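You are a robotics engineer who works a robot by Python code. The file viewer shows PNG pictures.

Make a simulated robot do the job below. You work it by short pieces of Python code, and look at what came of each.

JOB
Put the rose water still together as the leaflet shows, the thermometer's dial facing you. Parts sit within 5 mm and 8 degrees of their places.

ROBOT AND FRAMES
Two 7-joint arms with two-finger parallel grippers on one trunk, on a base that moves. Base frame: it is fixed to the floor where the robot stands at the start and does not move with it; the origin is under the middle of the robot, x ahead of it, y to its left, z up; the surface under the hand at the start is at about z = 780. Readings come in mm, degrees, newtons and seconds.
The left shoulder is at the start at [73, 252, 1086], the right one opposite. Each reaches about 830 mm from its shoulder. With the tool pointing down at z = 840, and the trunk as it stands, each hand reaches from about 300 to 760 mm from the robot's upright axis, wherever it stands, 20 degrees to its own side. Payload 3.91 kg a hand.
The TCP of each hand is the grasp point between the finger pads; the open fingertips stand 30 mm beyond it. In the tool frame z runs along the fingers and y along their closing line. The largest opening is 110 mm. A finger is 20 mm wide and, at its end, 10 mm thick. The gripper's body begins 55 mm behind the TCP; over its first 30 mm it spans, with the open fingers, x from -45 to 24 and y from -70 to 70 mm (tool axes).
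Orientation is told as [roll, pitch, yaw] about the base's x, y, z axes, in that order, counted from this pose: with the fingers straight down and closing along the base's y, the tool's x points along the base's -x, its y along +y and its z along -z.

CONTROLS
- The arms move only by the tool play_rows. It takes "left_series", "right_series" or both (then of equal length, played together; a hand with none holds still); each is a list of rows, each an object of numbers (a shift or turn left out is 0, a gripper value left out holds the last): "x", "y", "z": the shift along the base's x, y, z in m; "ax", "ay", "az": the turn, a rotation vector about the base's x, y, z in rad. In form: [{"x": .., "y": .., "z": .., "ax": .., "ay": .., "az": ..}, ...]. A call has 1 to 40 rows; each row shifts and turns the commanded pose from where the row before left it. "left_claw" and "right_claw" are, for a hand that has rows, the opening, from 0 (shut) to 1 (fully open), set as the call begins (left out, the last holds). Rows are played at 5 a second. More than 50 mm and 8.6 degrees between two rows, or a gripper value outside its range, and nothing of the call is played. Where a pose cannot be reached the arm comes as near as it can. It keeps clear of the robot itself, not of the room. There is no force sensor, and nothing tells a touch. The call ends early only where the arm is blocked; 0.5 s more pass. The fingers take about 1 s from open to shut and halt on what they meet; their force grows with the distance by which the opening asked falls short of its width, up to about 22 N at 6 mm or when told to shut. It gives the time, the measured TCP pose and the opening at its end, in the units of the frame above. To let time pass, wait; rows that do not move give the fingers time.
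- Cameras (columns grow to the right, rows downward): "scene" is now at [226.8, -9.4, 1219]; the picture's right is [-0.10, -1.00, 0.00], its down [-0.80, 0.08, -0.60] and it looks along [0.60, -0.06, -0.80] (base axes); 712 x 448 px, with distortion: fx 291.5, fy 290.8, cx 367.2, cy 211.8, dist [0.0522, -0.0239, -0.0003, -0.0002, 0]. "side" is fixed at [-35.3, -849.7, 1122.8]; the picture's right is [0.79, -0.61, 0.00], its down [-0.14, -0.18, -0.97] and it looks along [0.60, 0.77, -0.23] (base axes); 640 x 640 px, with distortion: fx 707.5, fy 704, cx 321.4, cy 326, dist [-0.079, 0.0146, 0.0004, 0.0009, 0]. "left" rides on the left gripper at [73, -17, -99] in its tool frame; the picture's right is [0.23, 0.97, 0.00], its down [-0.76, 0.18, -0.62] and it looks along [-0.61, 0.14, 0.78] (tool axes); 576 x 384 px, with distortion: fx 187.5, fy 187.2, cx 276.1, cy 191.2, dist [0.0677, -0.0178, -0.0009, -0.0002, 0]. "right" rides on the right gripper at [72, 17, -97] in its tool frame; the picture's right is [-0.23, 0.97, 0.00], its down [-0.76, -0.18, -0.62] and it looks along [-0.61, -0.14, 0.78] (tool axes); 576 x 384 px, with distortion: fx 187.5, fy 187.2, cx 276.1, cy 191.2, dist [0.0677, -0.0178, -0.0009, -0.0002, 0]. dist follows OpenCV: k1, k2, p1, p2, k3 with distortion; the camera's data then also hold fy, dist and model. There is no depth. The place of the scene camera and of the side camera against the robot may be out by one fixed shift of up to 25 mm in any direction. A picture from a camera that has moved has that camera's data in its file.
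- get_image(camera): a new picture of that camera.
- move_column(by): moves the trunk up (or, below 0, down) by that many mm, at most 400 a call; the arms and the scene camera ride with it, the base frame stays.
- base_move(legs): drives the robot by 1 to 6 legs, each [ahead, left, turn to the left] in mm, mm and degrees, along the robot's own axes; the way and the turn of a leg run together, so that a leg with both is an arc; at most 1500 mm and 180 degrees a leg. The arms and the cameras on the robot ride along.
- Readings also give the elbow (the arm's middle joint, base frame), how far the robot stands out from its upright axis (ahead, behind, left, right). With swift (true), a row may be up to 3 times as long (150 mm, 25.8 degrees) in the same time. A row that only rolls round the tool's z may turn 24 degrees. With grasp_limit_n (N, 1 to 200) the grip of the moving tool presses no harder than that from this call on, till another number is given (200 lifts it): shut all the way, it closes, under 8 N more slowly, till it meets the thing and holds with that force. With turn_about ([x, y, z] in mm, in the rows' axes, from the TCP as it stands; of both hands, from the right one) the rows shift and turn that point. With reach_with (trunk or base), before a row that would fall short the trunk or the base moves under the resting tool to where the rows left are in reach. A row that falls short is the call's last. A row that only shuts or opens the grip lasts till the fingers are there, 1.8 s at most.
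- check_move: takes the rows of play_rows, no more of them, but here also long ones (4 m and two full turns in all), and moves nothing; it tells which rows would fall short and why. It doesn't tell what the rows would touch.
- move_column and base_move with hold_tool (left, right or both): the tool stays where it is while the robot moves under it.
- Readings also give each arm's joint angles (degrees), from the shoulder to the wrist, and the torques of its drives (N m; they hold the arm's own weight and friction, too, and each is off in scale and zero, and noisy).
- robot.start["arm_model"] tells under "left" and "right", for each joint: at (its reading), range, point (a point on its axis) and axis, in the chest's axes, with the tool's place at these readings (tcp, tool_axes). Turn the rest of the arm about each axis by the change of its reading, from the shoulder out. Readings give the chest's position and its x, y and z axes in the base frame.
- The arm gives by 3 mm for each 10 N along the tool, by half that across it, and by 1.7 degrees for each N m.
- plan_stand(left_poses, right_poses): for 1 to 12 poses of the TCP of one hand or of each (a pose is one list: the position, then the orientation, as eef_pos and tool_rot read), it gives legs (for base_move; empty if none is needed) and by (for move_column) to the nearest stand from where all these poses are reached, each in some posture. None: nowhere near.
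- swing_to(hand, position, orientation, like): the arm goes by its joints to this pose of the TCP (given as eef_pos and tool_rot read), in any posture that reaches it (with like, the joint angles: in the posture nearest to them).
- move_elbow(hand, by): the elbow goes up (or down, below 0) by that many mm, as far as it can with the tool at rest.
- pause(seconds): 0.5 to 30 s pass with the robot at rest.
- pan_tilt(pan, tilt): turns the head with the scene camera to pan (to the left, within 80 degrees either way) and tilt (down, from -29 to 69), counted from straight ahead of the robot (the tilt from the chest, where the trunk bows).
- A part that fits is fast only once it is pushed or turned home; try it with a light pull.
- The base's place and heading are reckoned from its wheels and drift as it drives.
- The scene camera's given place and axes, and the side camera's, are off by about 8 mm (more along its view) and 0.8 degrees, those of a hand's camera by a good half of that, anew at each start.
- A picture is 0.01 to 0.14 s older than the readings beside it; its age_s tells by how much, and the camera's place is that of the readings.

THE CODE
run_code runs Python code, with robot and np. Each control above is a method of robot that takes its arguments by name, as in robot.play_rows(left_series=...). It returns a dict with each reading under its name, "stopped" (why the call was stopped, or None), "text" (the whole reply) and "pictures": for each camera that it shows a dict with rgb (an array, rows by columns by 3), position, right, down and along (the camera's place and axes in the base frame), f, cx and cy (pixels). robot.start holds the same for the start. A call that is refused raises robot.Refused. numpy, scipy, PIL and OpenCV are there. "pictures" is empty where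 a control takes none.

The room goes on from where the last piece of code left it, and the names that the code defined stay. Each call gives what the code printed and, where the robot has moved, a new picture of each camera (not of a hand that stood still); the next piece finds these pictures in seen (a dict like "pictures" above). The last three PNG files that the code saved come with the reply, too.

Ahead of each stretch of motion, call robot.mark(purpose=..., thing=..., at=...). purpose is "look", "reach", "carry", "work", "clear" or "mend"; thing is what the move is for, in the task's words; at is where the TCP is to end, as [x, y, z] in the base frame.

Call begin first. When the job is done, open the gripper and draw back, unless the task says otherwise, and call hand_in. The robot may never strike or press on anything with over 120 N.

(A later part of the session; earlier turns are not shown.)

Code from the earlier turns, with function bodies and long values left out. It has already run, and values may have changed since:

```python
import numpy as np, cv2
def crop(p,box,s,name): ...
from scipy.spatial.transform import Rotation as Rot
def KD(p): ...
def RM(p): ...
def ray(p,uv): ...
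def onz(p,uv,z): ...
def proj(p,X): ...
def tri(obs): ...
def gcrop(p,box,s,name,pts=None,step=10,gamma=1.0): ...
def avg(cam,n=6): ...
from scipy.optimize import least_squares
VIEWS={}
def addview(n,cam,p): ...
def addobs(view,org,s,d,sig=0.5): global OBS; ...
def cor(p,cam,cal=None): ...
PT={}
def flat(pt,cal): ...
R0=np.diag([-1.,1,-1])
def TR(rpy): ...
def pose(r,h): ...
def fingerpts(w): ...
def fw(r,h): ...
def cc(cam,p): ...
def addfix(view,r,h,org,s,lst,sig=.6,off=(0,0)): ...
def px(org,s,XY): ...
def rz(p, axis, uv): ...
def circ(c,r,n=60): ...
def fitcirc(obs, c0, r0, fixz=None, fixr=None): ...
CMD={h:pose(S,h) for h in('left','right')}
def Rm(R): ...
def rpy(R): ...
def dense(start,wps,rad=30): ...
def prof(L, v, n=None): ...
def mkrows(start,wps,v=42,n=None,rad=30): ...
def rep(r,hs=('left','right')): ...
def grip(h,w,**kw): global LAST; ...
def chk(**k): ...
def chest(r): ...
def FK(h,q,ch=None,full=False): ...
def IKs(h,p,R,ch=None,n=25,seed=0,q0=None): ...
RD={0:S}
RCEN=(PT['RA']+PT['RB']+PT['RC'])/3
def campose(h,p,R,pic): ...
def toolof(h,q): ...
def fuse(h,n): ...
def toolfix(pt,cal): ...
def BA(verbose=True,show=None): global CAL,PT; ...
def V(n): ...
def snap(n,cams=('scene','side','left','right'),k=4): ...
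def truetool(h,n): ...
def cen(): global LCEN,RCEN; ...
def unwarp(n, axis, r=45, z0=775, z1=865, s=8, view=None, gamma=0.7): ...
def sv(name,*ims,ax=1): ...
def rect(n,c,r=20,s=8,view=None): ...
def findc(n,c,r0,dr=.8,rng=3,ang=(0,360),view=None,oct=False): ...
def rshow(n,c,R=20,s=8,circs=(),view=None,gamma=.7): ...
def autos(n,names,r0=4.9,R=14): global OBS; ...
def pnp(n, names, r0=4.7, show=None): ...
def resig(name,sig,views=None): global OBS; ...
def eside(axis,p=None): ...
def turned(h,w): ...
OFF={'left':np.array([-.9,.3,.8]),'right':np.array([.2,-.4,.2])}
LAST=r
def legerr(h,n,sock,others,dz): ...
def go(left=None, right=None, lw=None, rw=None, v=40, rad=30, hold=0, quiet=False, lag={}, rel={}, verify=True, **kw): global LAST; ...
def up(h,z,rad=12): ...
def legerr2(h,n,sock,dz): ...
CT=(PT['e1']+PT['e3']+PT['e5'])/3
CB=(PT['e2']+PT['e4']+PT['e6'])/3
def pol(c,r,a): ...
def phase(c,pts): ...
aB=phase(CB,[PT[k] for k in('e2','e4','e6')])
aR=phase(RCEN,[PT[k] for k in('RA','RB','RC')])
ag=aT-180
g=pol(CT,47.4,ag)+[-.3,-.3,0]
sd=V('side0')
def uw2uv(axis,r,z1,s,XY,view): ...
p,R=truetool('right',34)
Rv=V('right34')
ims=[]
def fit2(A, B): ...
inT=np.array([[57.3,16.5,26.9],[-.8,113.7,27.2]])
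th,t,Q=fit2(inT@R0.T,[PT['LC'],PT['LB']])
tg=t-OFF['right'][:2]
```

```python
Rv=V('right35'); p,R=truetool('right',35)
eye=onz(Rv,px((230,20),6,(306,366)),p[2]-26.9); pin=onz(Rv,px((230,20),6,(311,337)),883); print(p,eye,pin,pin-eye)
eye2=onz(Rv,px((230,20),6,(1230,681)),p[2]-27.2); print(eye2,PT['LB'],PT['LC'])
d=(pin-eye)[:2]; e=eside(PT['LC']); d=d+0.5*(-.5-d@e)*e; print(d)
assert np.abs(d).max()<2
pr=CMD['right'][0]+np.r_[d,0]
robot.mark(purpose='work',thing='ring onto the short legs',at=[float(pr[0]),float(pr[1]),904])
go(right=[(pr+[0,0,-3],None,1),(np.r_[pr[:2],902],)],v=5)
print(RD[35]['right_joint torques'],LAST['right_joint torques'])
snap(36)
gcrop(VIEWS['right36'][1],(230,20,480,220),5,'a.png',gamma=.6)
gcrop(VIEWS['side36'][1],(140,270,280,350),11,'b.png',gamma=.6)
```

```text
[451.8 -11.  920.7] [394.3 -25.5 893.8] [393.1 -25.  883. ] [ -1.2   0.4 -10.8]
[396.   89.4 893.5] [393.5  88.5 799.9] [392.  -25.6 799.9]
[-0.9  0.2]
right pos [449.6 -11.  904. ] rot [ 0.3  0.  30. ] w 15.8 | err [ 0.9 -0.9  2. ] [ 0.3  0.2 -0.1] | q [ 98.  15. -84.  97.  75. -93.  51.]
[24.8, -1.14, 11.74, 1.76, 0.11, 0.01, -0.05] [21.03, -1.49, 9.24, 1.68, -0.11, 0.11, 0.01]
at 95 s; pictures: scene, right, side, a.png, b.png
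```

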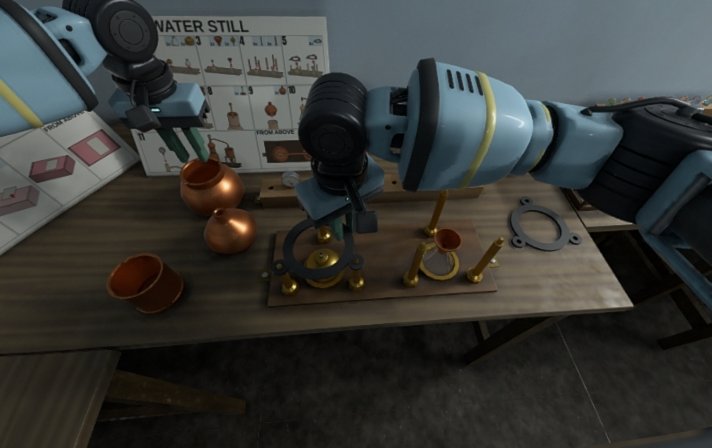

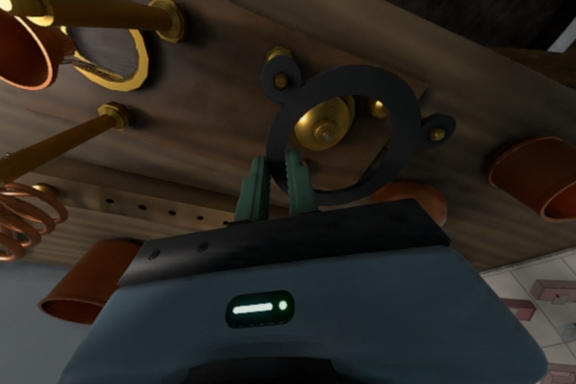

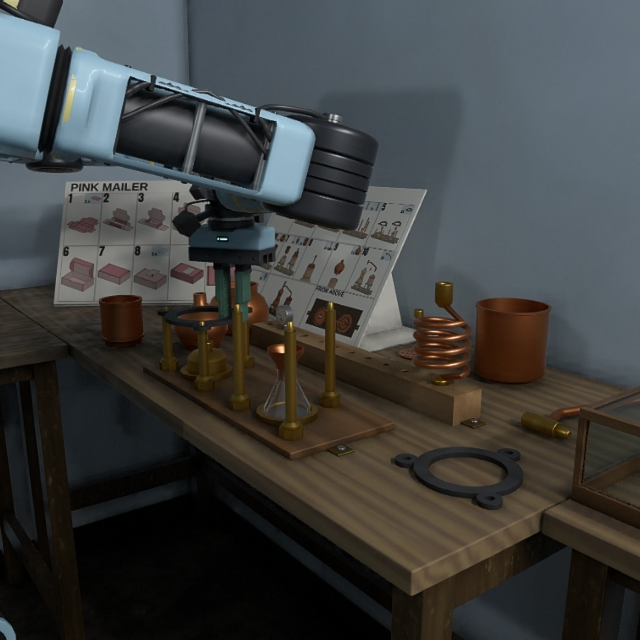

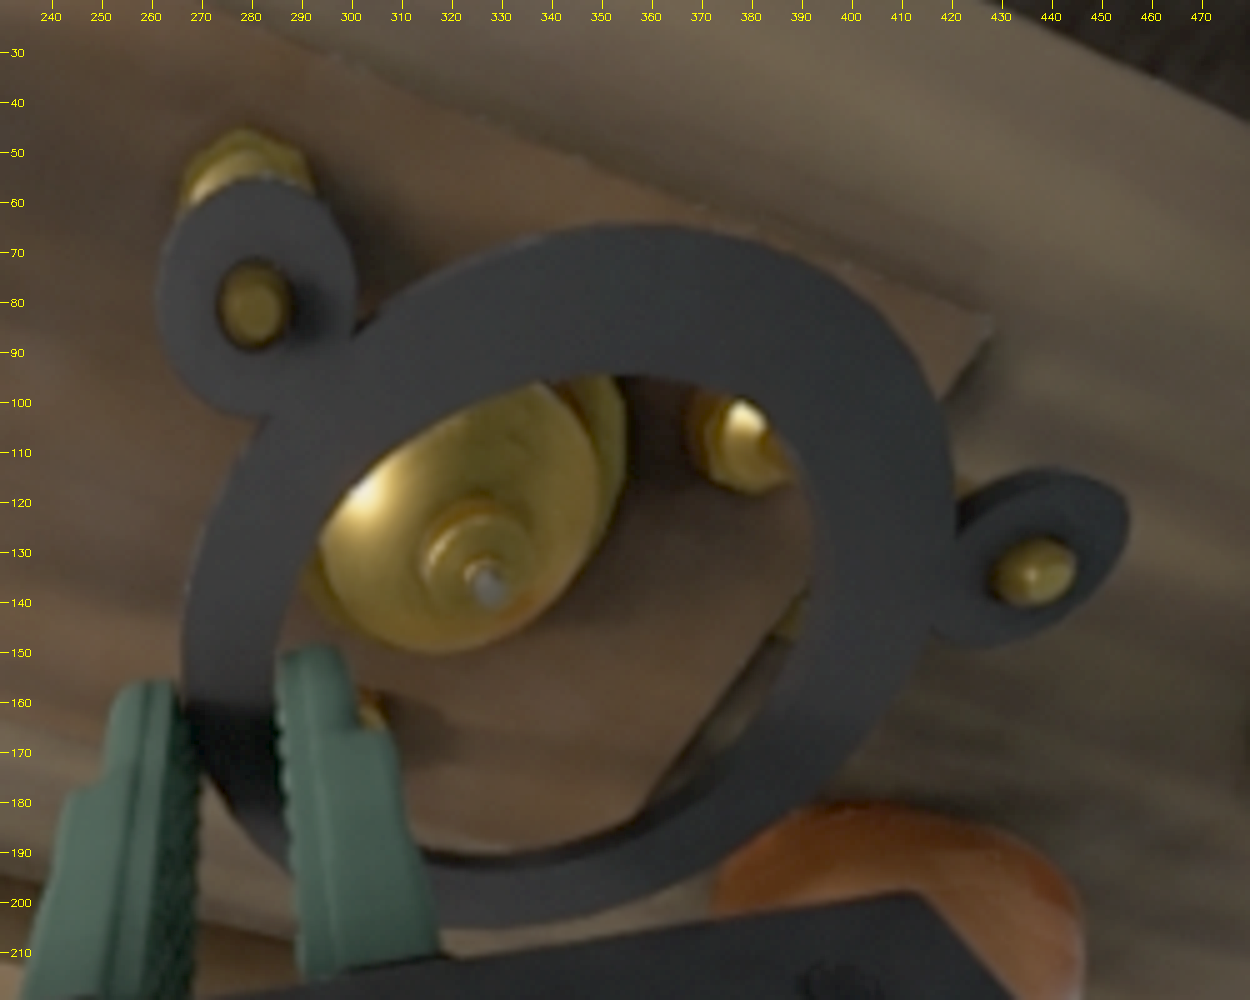

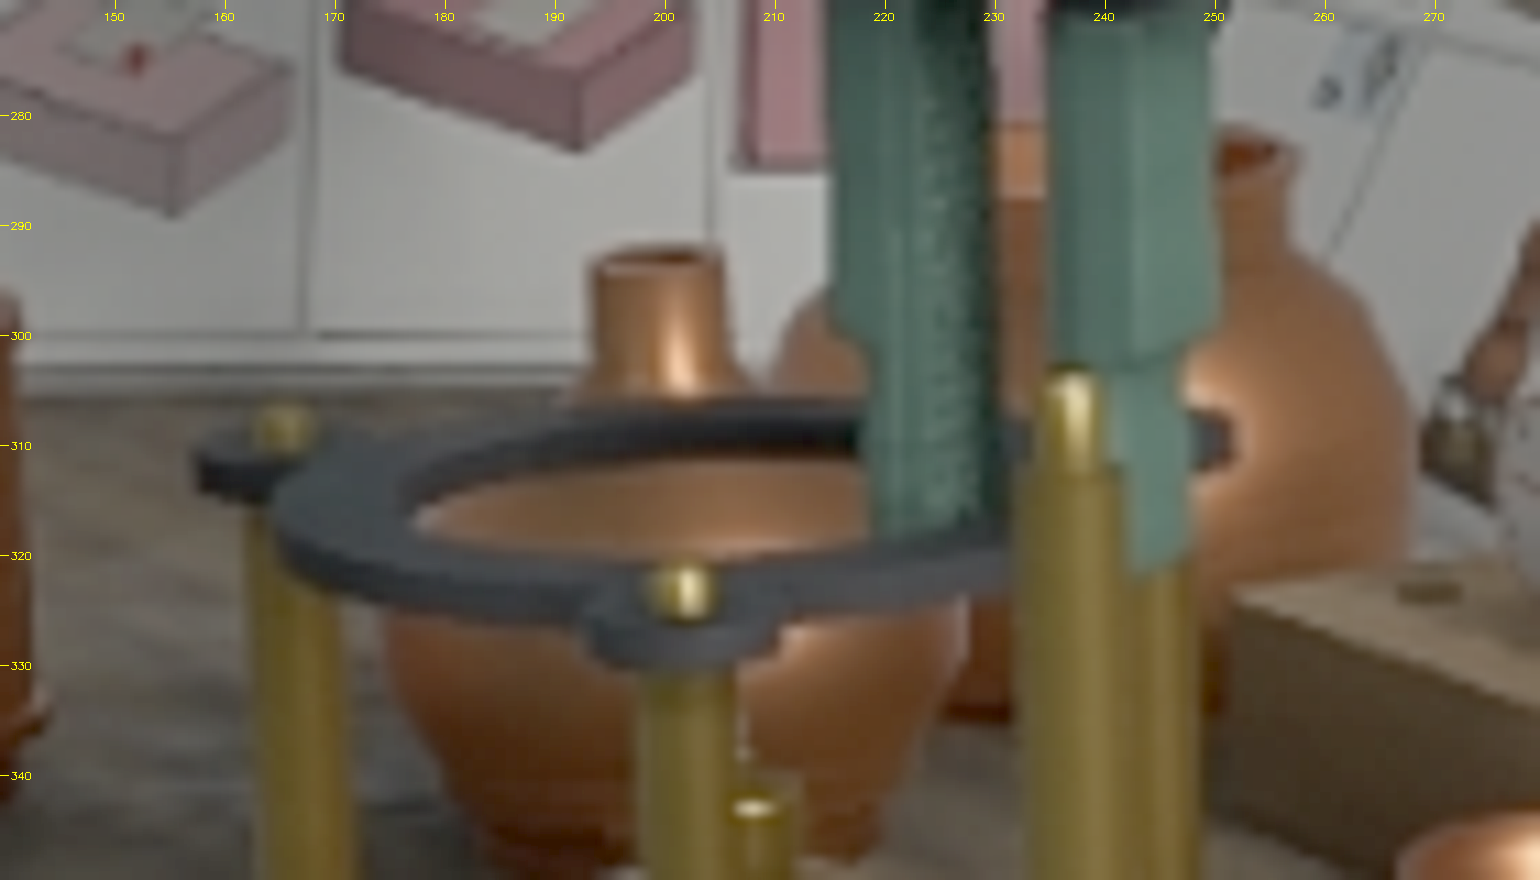

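```python
go(right=[(CMD['right'][0]+[0,0,-3],)],v=5)
ag=aB+60; g=pol(CB,47.4,ag); psi=ag-90; print(g,psi)
robot.mark(purpose='reach',thing='second ring',at=[float(g[0]),float(g[1]),810])
go(right=[up('right',940,15),([452,-70,975],[0,0,20],30),([490,-290,975],[0,0,-20],40),(np.r_[g[:2],930],[0,0,psi],30),(np.r_[g[:2],840],)],rw=30,rel={'right':4.5},v=40)
snap(37)
c,r=findc('right37',CB,40,.3,rng=2,ang=(100,300)); print(c,r,truetool('right',37)[0])
sv('a.png',rshow('right37',CB,85,5,[(c,r)]+[(PT[k],4.6) for k in('e2','e4','e6')]),gcrop(VIEWS['side37'][1],(140,280,280,350),7,None,gamma=.6))
```

```text
right pos [449.6 -11.  904. ] rot [ 0.3  0.  30. ] w 15.8 | err [ 0.9 -0.9  5. ] [ 0.3  0.2 -0.1] | q [ 98.  15. -84.  97.  75. -93.  51.]
[ 514.2 -369.4  783.3] -30.811153396008237
right pos [ 515.5 -370.6  839.6] rot [  0.1   0.1 -30.8] w 29.7 | err [ 1.3 -1.2 -0.4] [0.1 0.  0. ] | q [ 88.  56. -78.  90.  76. -80.  64.]
[ 490.9 -409.6  783.3] 39.80422585080882 [ 516.1 -369.8  839.7]
at 100 s; pictures: scene, right, side, a.png
```

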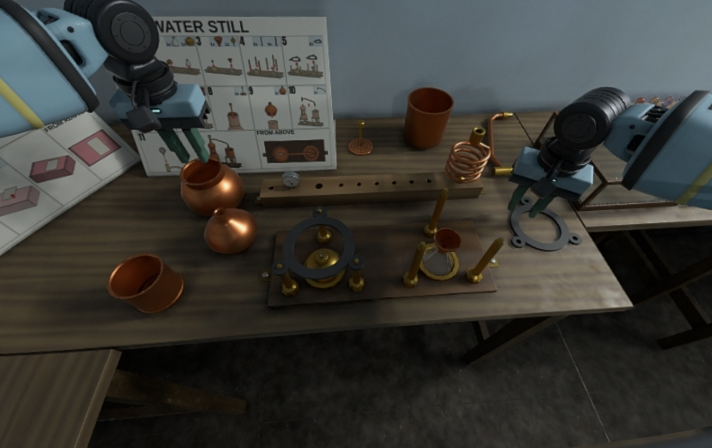

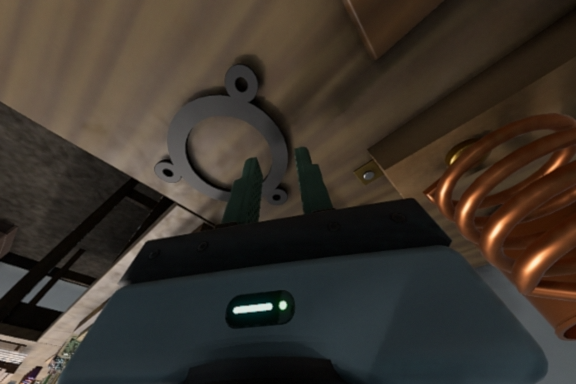

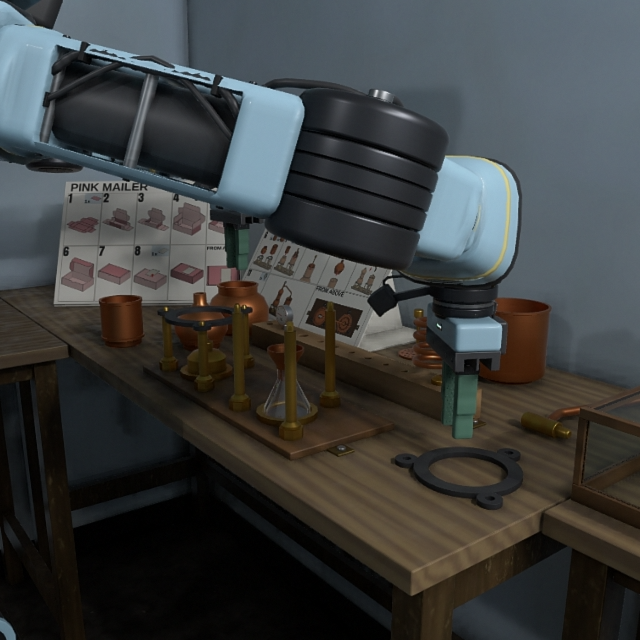

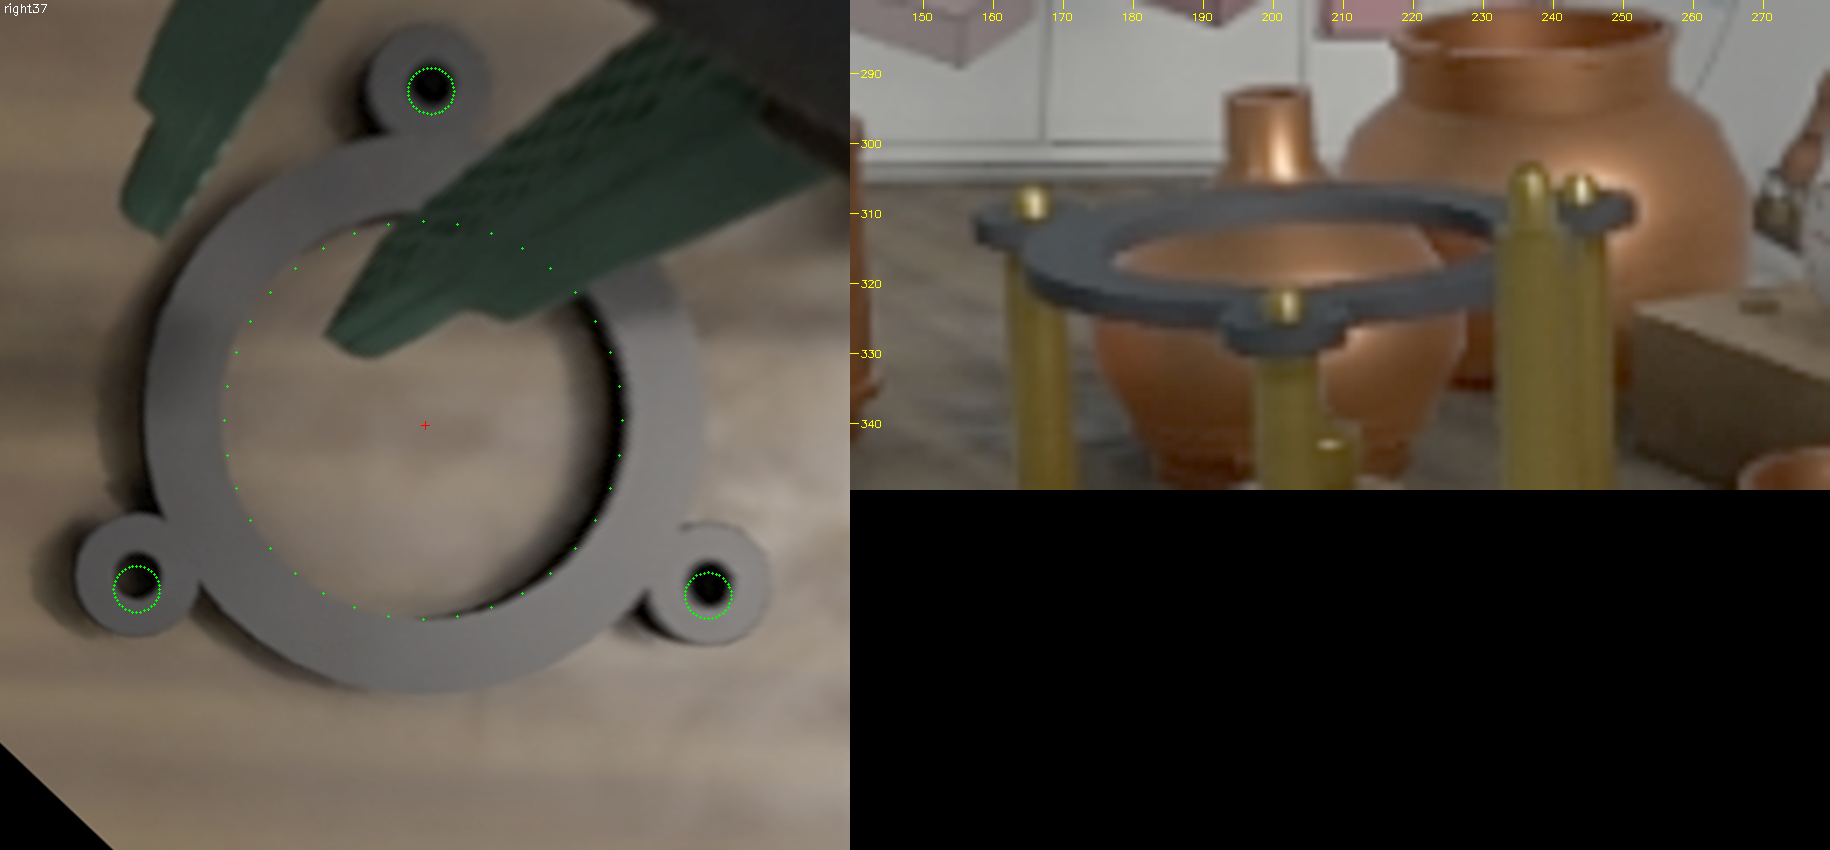

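```python
go(right=[(np.r_[CMD['right'][0][:2]+[-.9,.9],809.8],)],v=12)
grip('right',0)
assert 14<LAST['right_grip_width']<19
robot.mark(purpose='carry',thing='second ring',at=[447,-138,945])
go(right=[up('right',850)],v=15)
snap(38)
p,R=truetool('right',38); Rv=V('right38')
ims=[]
for k in('e2','e4','e6'):
    c0=np.r_[PT[k][:2]+[1,0],p[2]-27]
    if k!='e6':
        c,r=findc('right38',c0,4.4,.4,rng=2.5); print(k,c,r,'in tool',(c-p)@R); ims.append(rshow('right38',c0,16,8,[(c,r)]))
    ims.append(unwarp('side38',PT[k],16,805,837,8,view=V('side0')))
sv('a.png',*ims)
```

```text
right pos [ 514.1 -368.7  809.4] rot [  0.1   0.1 -30.8] w 29.8 | err [ 0.8 -0.2 -0.4] [0.1 0.  0. ] | q [ 85.  55. -79.  88.  75. -77.  64.]
right pos [ 514.3 -368.8  809.3] rot [  0.1   0.1 -30.8] w 15.6 | err [ 1.  -0.3 -0.5] [0.1 0.  0. ] | q [ 85.  55. -79.  88.  74. -78.  64.]
right pos [ 514.2 -368.2  850.2] rot [  0.1  -0.1 -30.7] w 14.7 | err [0.9 0.3 0.2] [ 0.  -0.1  0.1] | q [ 88.  57. -77.  91.  76. -82.  65.]
e2 [ 456.7 -353.6  823.2] 4.4033200180592935 in tool [ 57.4 -16.5  26.9]
e4 [ 455.2 -468.3  823.2] 4.79727361054444 in tool [   0.1 -115.8   26.9]
at 103 s; pictures: scene, right, side, a.png
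```

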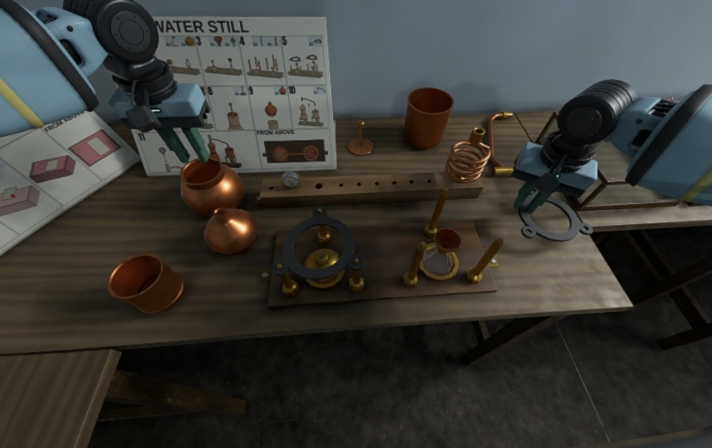

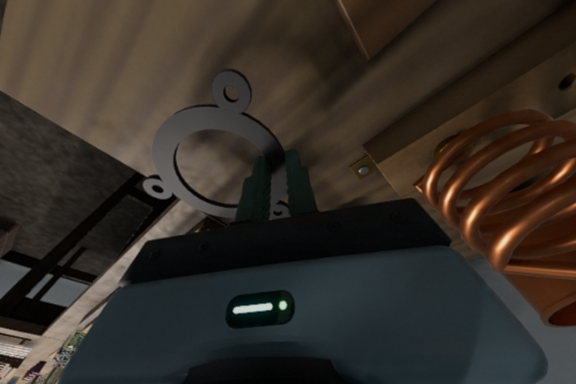

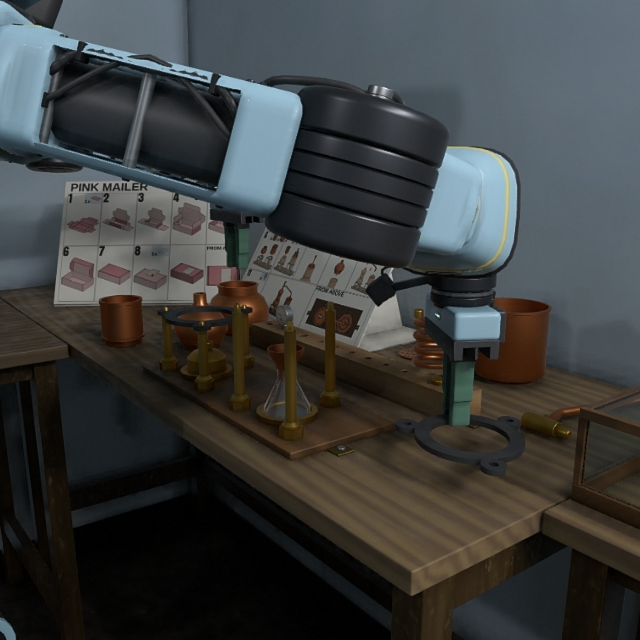

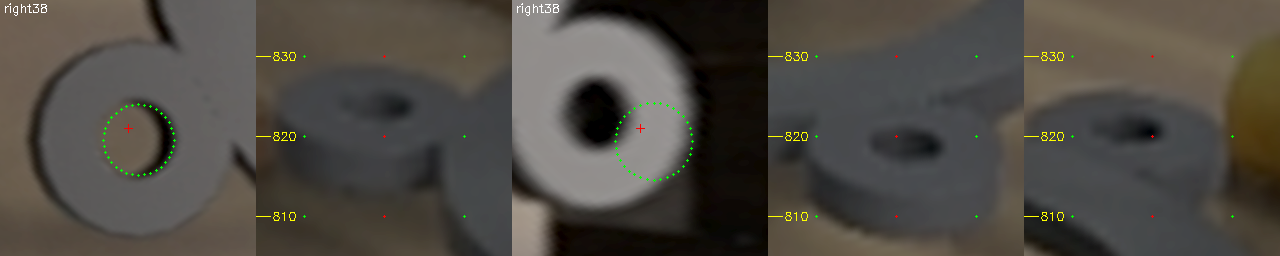

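```python
sd=V('side0')
def rc2uv(n,c,R,s,XY): return proj(V(n),np.array([c[0]+R-XY[1]/s,c[1]+R-XY[0]/s,c[2]]))
p,R=truetool('right',38)
ob={'e2':[(V('right38'),rc2uv('right38',np.r_[PT['e2'][:2]+[1,0],p[2]-27],16,8,(139,140))),(sd,uw2uv(PT['e2'],16,837,8,(377-256,104),sd))],
    'e4':[(V('right38'),rc2uv('right38',np.r_[PT['e4'][:2]+[1,0],p[2]-27],16,8,(597-512,113))),(sd,uw2uv(PT['e4'],16,837,8,(906-768,145),sd))],
    'e6':[(sd,uw2uv(PT['e6'],16,837,8,(1130-1024,131),sd))]}
MOD=np.array([[66.2*np.cos(a),66.2*np.sin(a),0] for a in np.radians([120,-120,0])])
def ringfit(obs,c0,yaw0):
    def f(x):
        X=Rot.from_rotvec(x[3:]).apply(MOD)+x[:3]; return np.concatenate([proj(v,X[i])-uv for i,o in enumerate(obs) for v,uv in o])
    s=least_squares(f,np.r_[c0,0,0,np.radians(yaw0)]); return s.x[:3],Rot.from_rotvec(s.x[3:]).as_matrix(),s.fun
c,Q,res=ringfit([ob['e2'],ob['e4'],ob['e6']],np.r_[CB[:2],822],-.8); print(c,Rot.from_matrix(Q).as_euler('xyz',degrees=True),res); print(MOD@Q.T+c); print((MOD@Q.T+c-p)@R)
a=gcrop(VIEWS['right38'][1],(135,60,325,230),5,None,gamma=.6,pts=proj(V('right38'),np.vstack([circ([0,0,0],40),circ([0,0,0],56),MOD])@Q.T+c))
b=gcrop(VIEWS['side38'][1],(390,395,540,485),6,None,gamma=.6,pts=proj(sd,np.vstack([circ([0,0,0],40),circ([0,0,0],56),MOD])@Q.T+c))
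sv('a.png',a,b)
```

```text
[ 490.6 -409.3  820.9] [3.5 0.9 1.1] [ 0.3 -0.9  0.6 -0.5 -0.3 -0.1  0.8  0.2  0.2  0. ]
[[ 456.5 -352.7  824.9]
 [ 458.5 -467.1  817.9]
 [ 556.8 -408.1  819.9]]
[[  58.   -15.8   25.2]
 [  -2.2 -113.1   32.1]
 [ -56.4  -12.1   30.3]]
at 103 s; pictures: a.png
```

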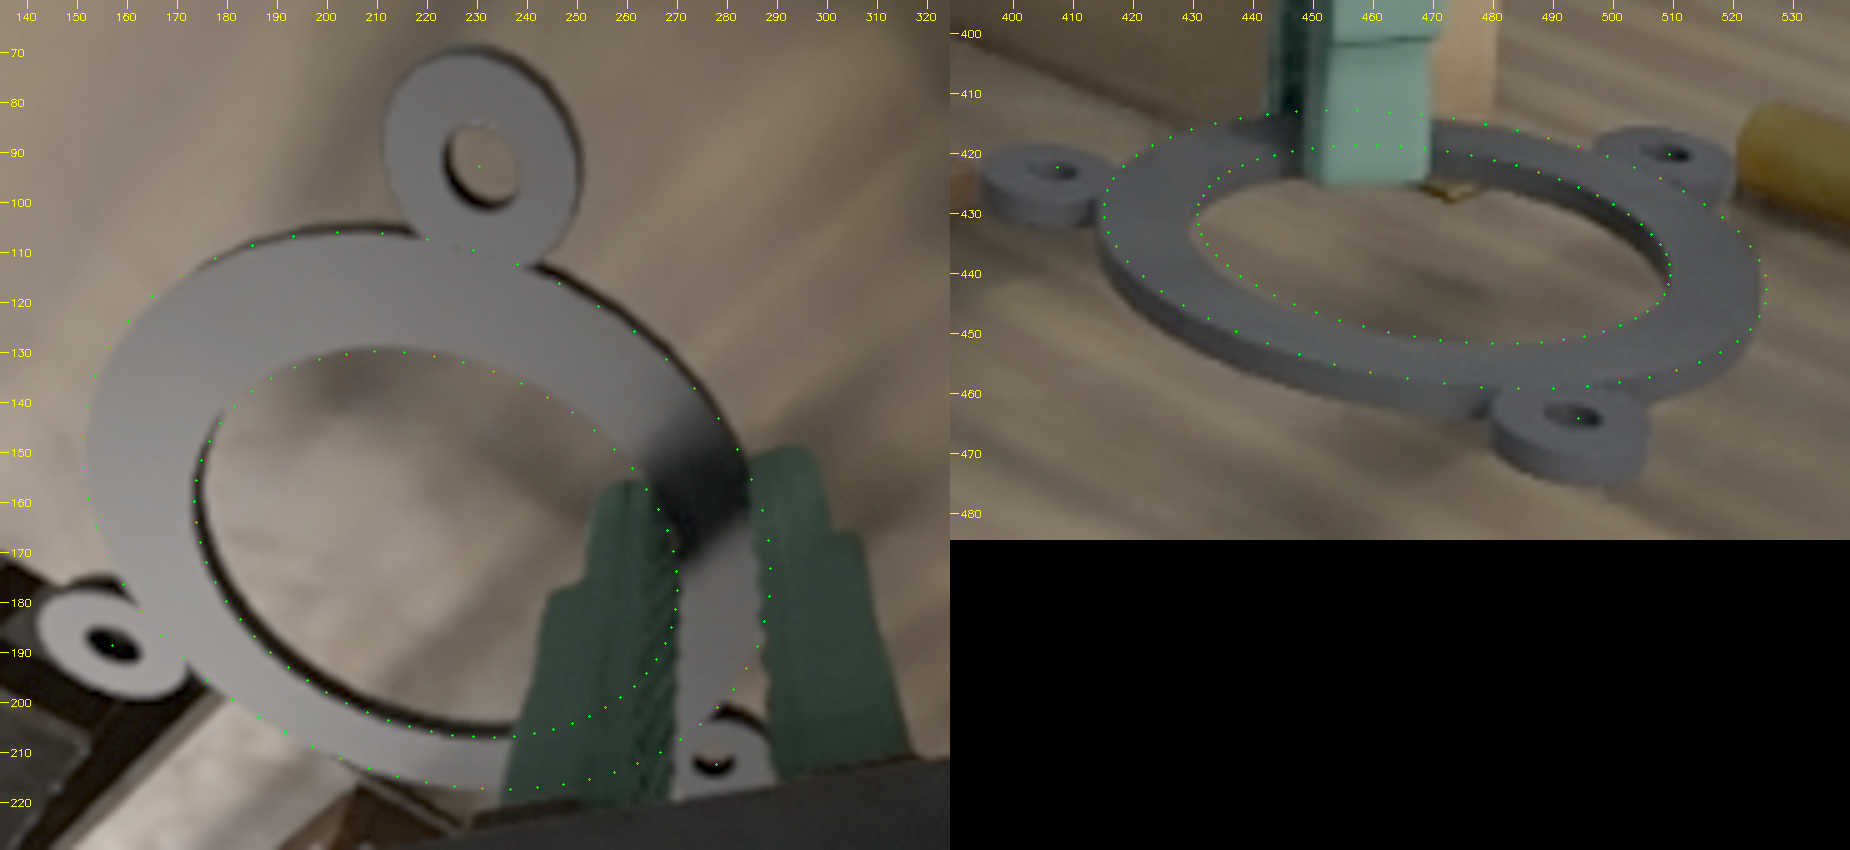

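```python
ob['e6'].append((V('right38'),px((135,60),5,(714,757))))
c,Q,res=ringfit([ob['e2'],ob['e4'],ob['e6']],np.r_[CB[:2],822],-.8); print(c,Rot.from_matrix(Q).as_euler('xyz',degrees=True),res)
def toolfor(h,n,c,Q,ct,Qt):
    # commanded tool pose that brings a held part from (c,Q) in view n to (ct,Qt)
    p,R=truetool(h,n); D=Qt@Q.T; return ct+D@(p-c),D@R
Qt=Rot.from_euler('z',aR,degrees=True).as_matrix()
pt,Rt=toolfor('right',38,c,Q,np.r_[RCEN[:2],934.5],Qt); pt-=[.9,-.4,0]; print(pt,rpy(Rt))
go(right=[([508,-365,985],Rt,50),(np.r_[pt[:2],988],None,20),(pt,)],v=26)
snap(39)
X=np.vstack([circ([0,0,0],40),circ([0,0,0],56),MOD]); Xt=(X@Q.T+c-p)@R; p2,R2=truetool('right',39); Xn=Xt@R2.T+p2
pins=np.array([np.r_[PT[k][:2],923.5] for k in('RB','RC','RA')])
gcrop(VIEWS['right39'][1],(135,55,325,230),7,'a.png',gamma=.6,pts=proj(V('right39'),np.vstack([Xn,pins])))
gcrop(VIEWS['side39'][1],(215,275,355,345),11,'b.png',gamma=.6)
print(Xn[-3:],pins)
```

```text
[ 490.5 -409.3  820.6] [3.5 1.3 1.1] [ 0.1 -1.   0.6 -0.5 -0.4 -0.2  0.8  0.2  0.1  0.7  0.6  0.8]
[ 446.4 -136.8  962.1] [ -2.2  -3.1 -32.6]
right pos [ 448.3 -137.6  963. ] rot [ -2.2  -2.9 -32.5] w 14.7 | err [ 1.9 -0.8  0.9] [0.1 0.1 0.1] | q [ 103.   34.  -80.  112.   81. -100.  109.]
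[[ 391.2 -121.9  935.1]
 [ 389.8 -236.6  934.9]
 [ 489.8 -180.5  934.7]] [[ 390.8 -120.9  923.5]
 [ 388.8 -235.4  923.5]
 [ 488.5 -179.6  923.5]]
at 107 s; pictures: scene, right, side, a.png, b.png
```

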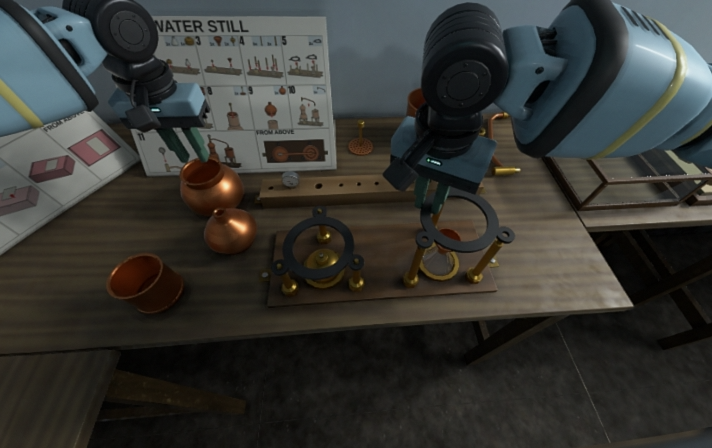

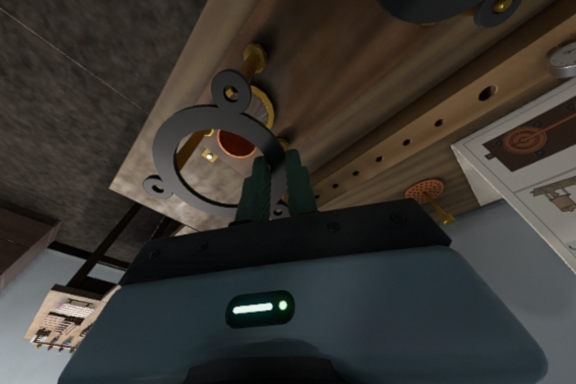

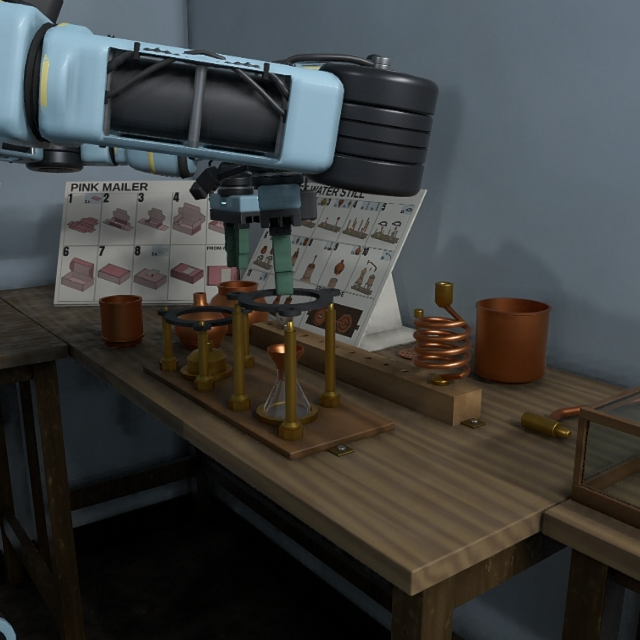

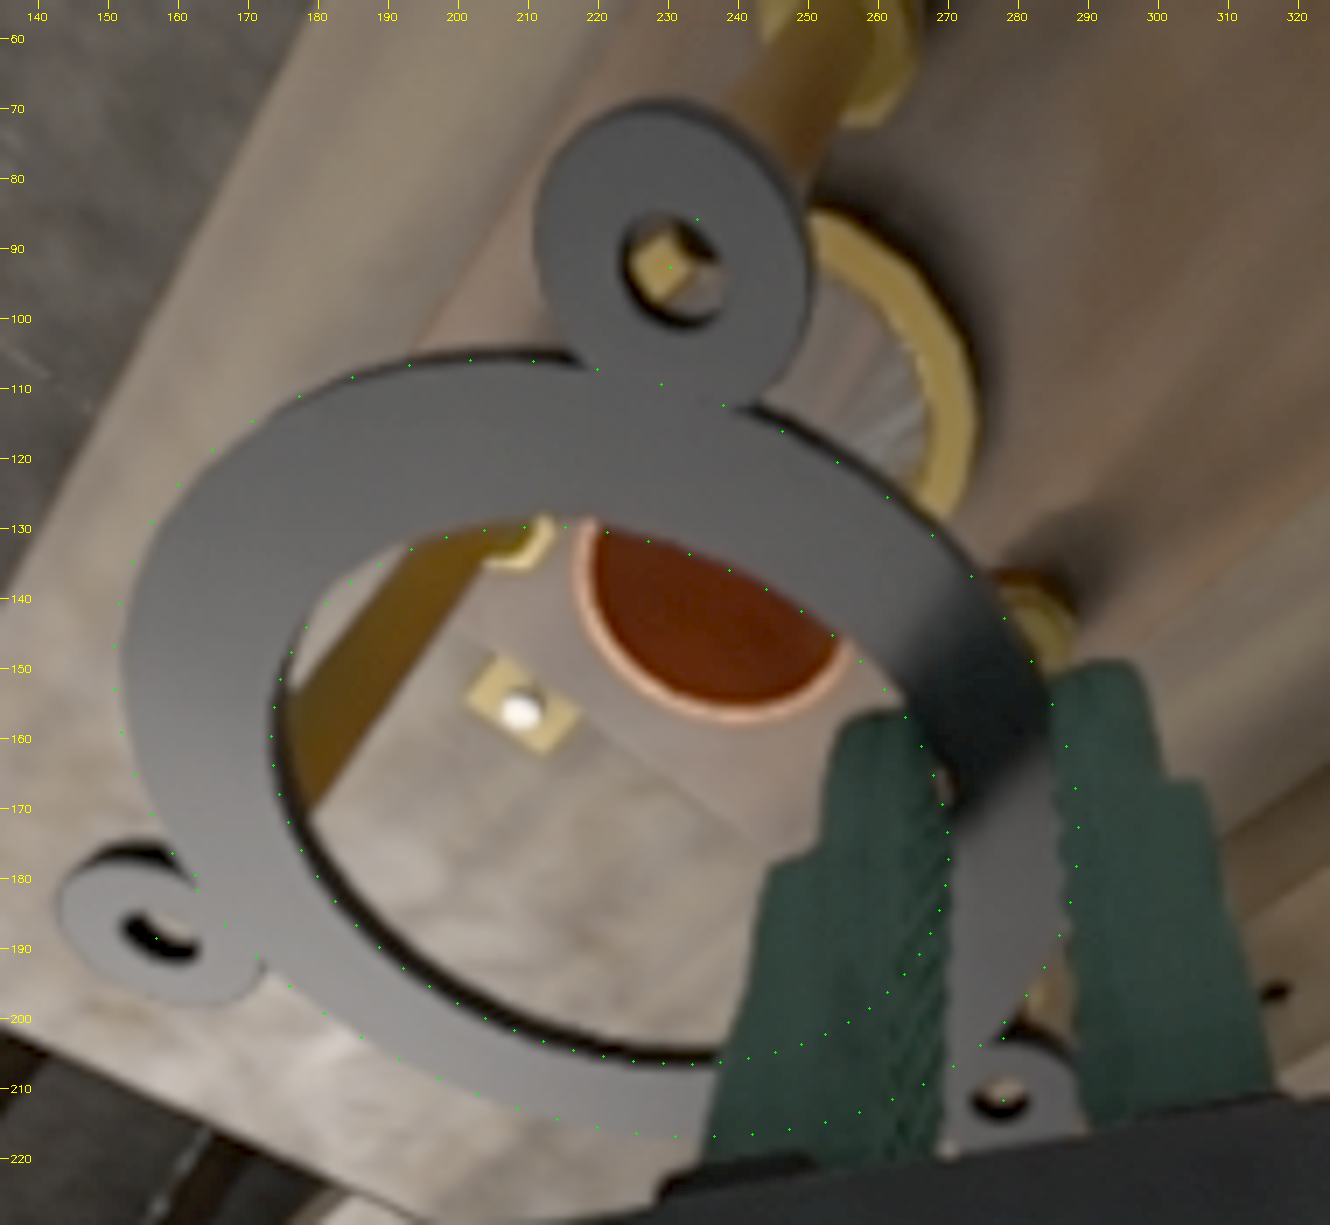

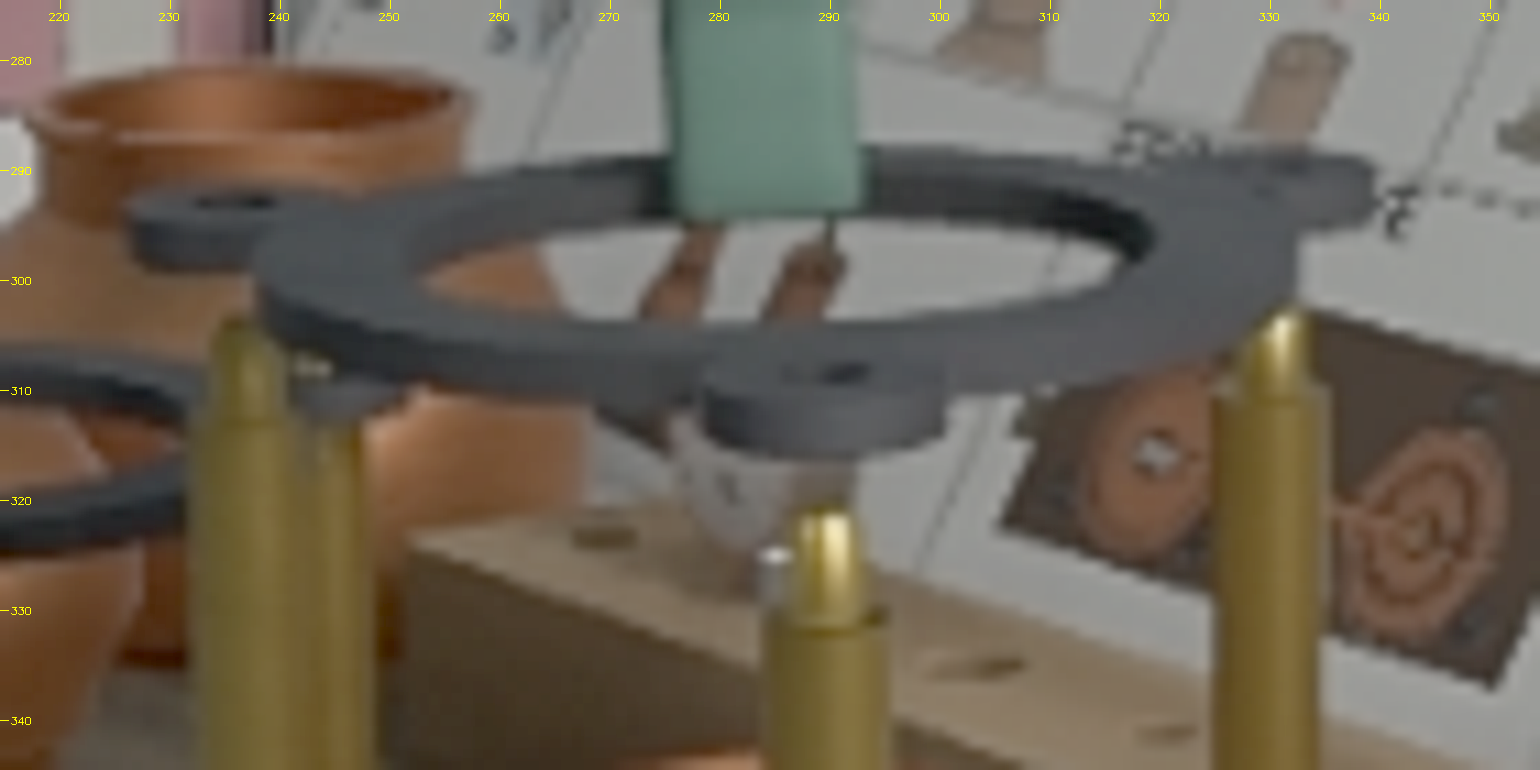

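```python
addview('right39',"right",dict(VIEWS['right39'][1],rgb=avg('right',10)['rgb']))
Rv=V('right39')
c1,r1=findc('right39',np.r_[PT['RB'][:2],802.5],11,.2,ang=(20,200)); print('RB flange',c1-PT['RB'],r1)
print('screw',onz(Rv,px((135,55),7,(522,706)),PT['scR'][2])-PT['scR'])
a=rshow('right39',np.r_[PT['RB'][:2],923],9,40,[(np.r_[PT['RB'][:2],923],3.5)],gamma=.5)
b=rshow('right39',np.r_[PT['RB'][:2],802.5],18,20,[(c1,r1)],gamma=.5)
sv('a.png',a,b)
sd=V('side0'); sv('b.png',*[unwarp('side39',PT[k],18,905,945,14,view=sd) for k in('RB','RC','RA')])
```

```text
RB flange [-0.2  1.8  2.6] 10.799996022351493
screw [-0.2  0.8  0. ]
at 107 s; pictures: a.png, b.png
```

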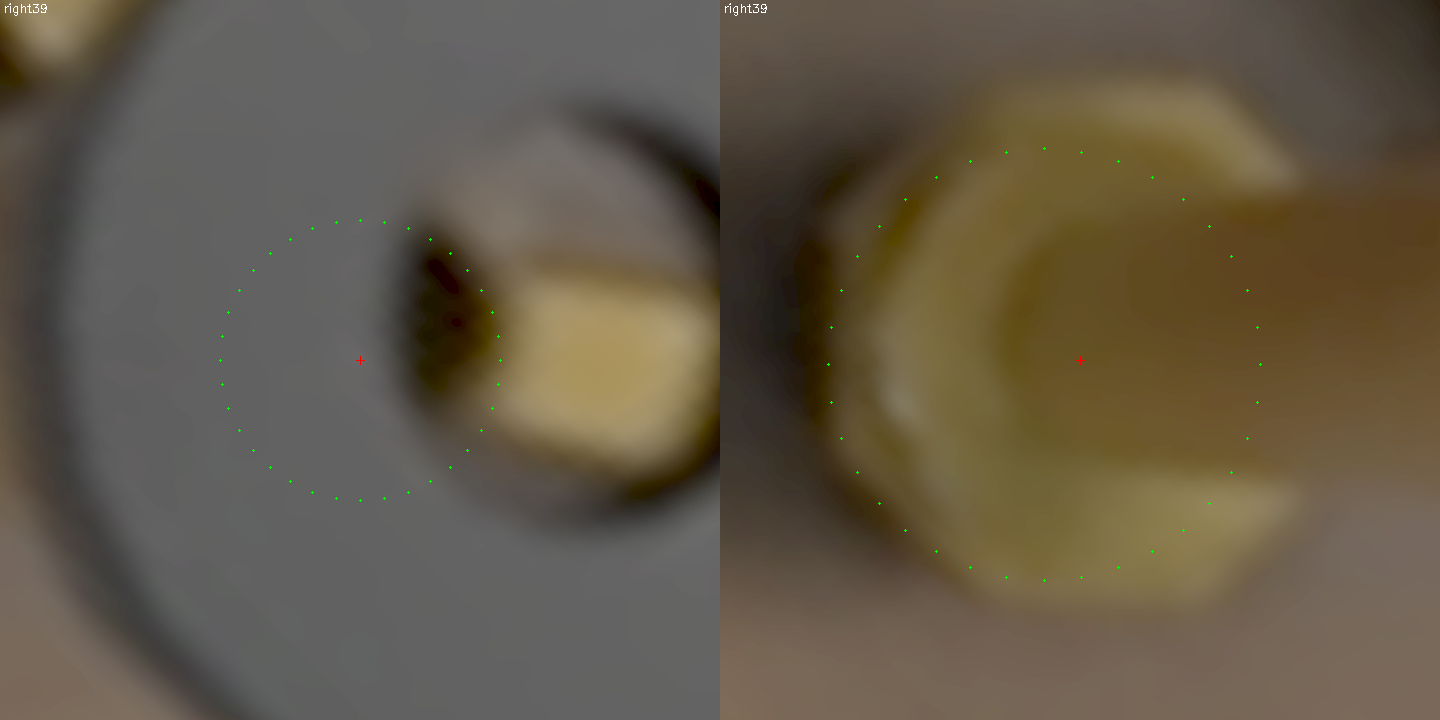

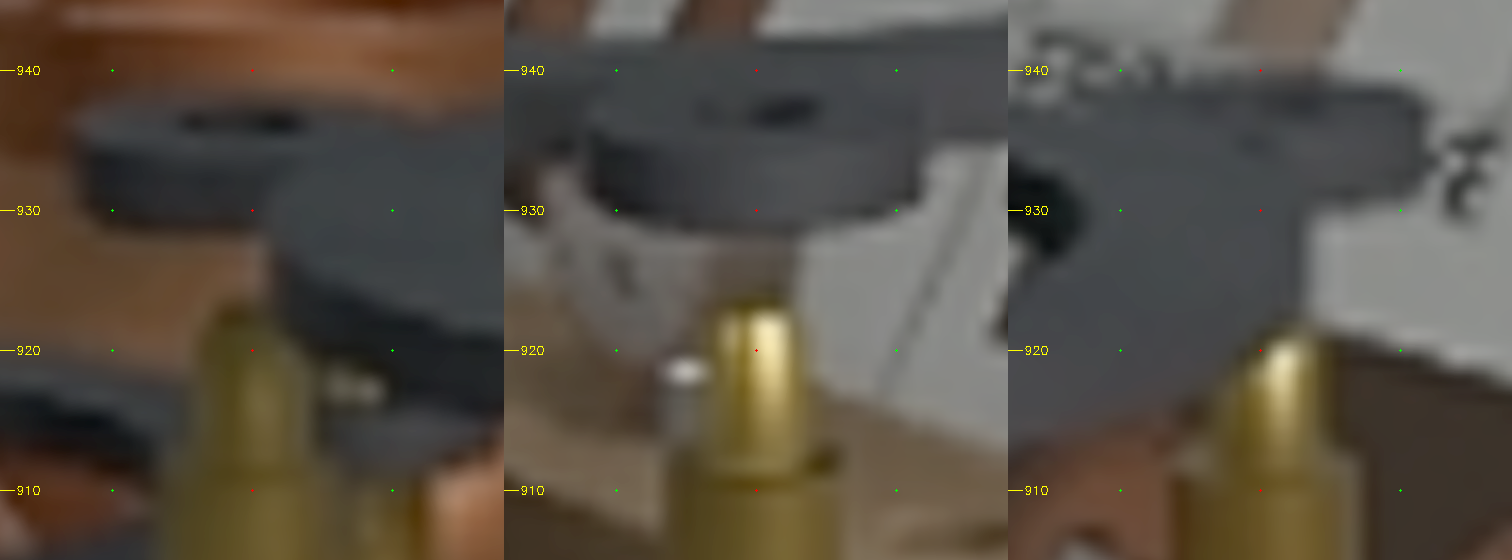

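```python
pr=CMD['right'][0]+[.5,.4,0]
robot.mark(purpose='work',thing='ring onto the long legs',at=[float(pr[0]),float(pr[1]),944])
go(right=[(pr+[0,0,-3],None,1),(pr+[0,0,-22],)],v=5)
print(RD[39]['right_joint torques'],LAST['right_joint torques'])
snap(40)
sv('b.png',*[unwarp('side40',PT[k],18,895,935,14,view=sd) for k in('RB','RC','RA')])
```

```text
right pos [ 447.6 -138.   946.1] rot [ -2.2  -2.9 -32.5] w 14.7 | err [ 0.7 -1.6  6. ] [0.1 0.1 0.1] | q [102.  34. -82. 111.  79. -98. 108.]
[22.5, 0.39, 10.33, 0.76, -0.06, -0.12, 0.06] [16.01, 0.22, 6.66, 0.95, 0.11, 0.19, 0.1]
at 109 s; pictures: scene, right, side, b.png
```

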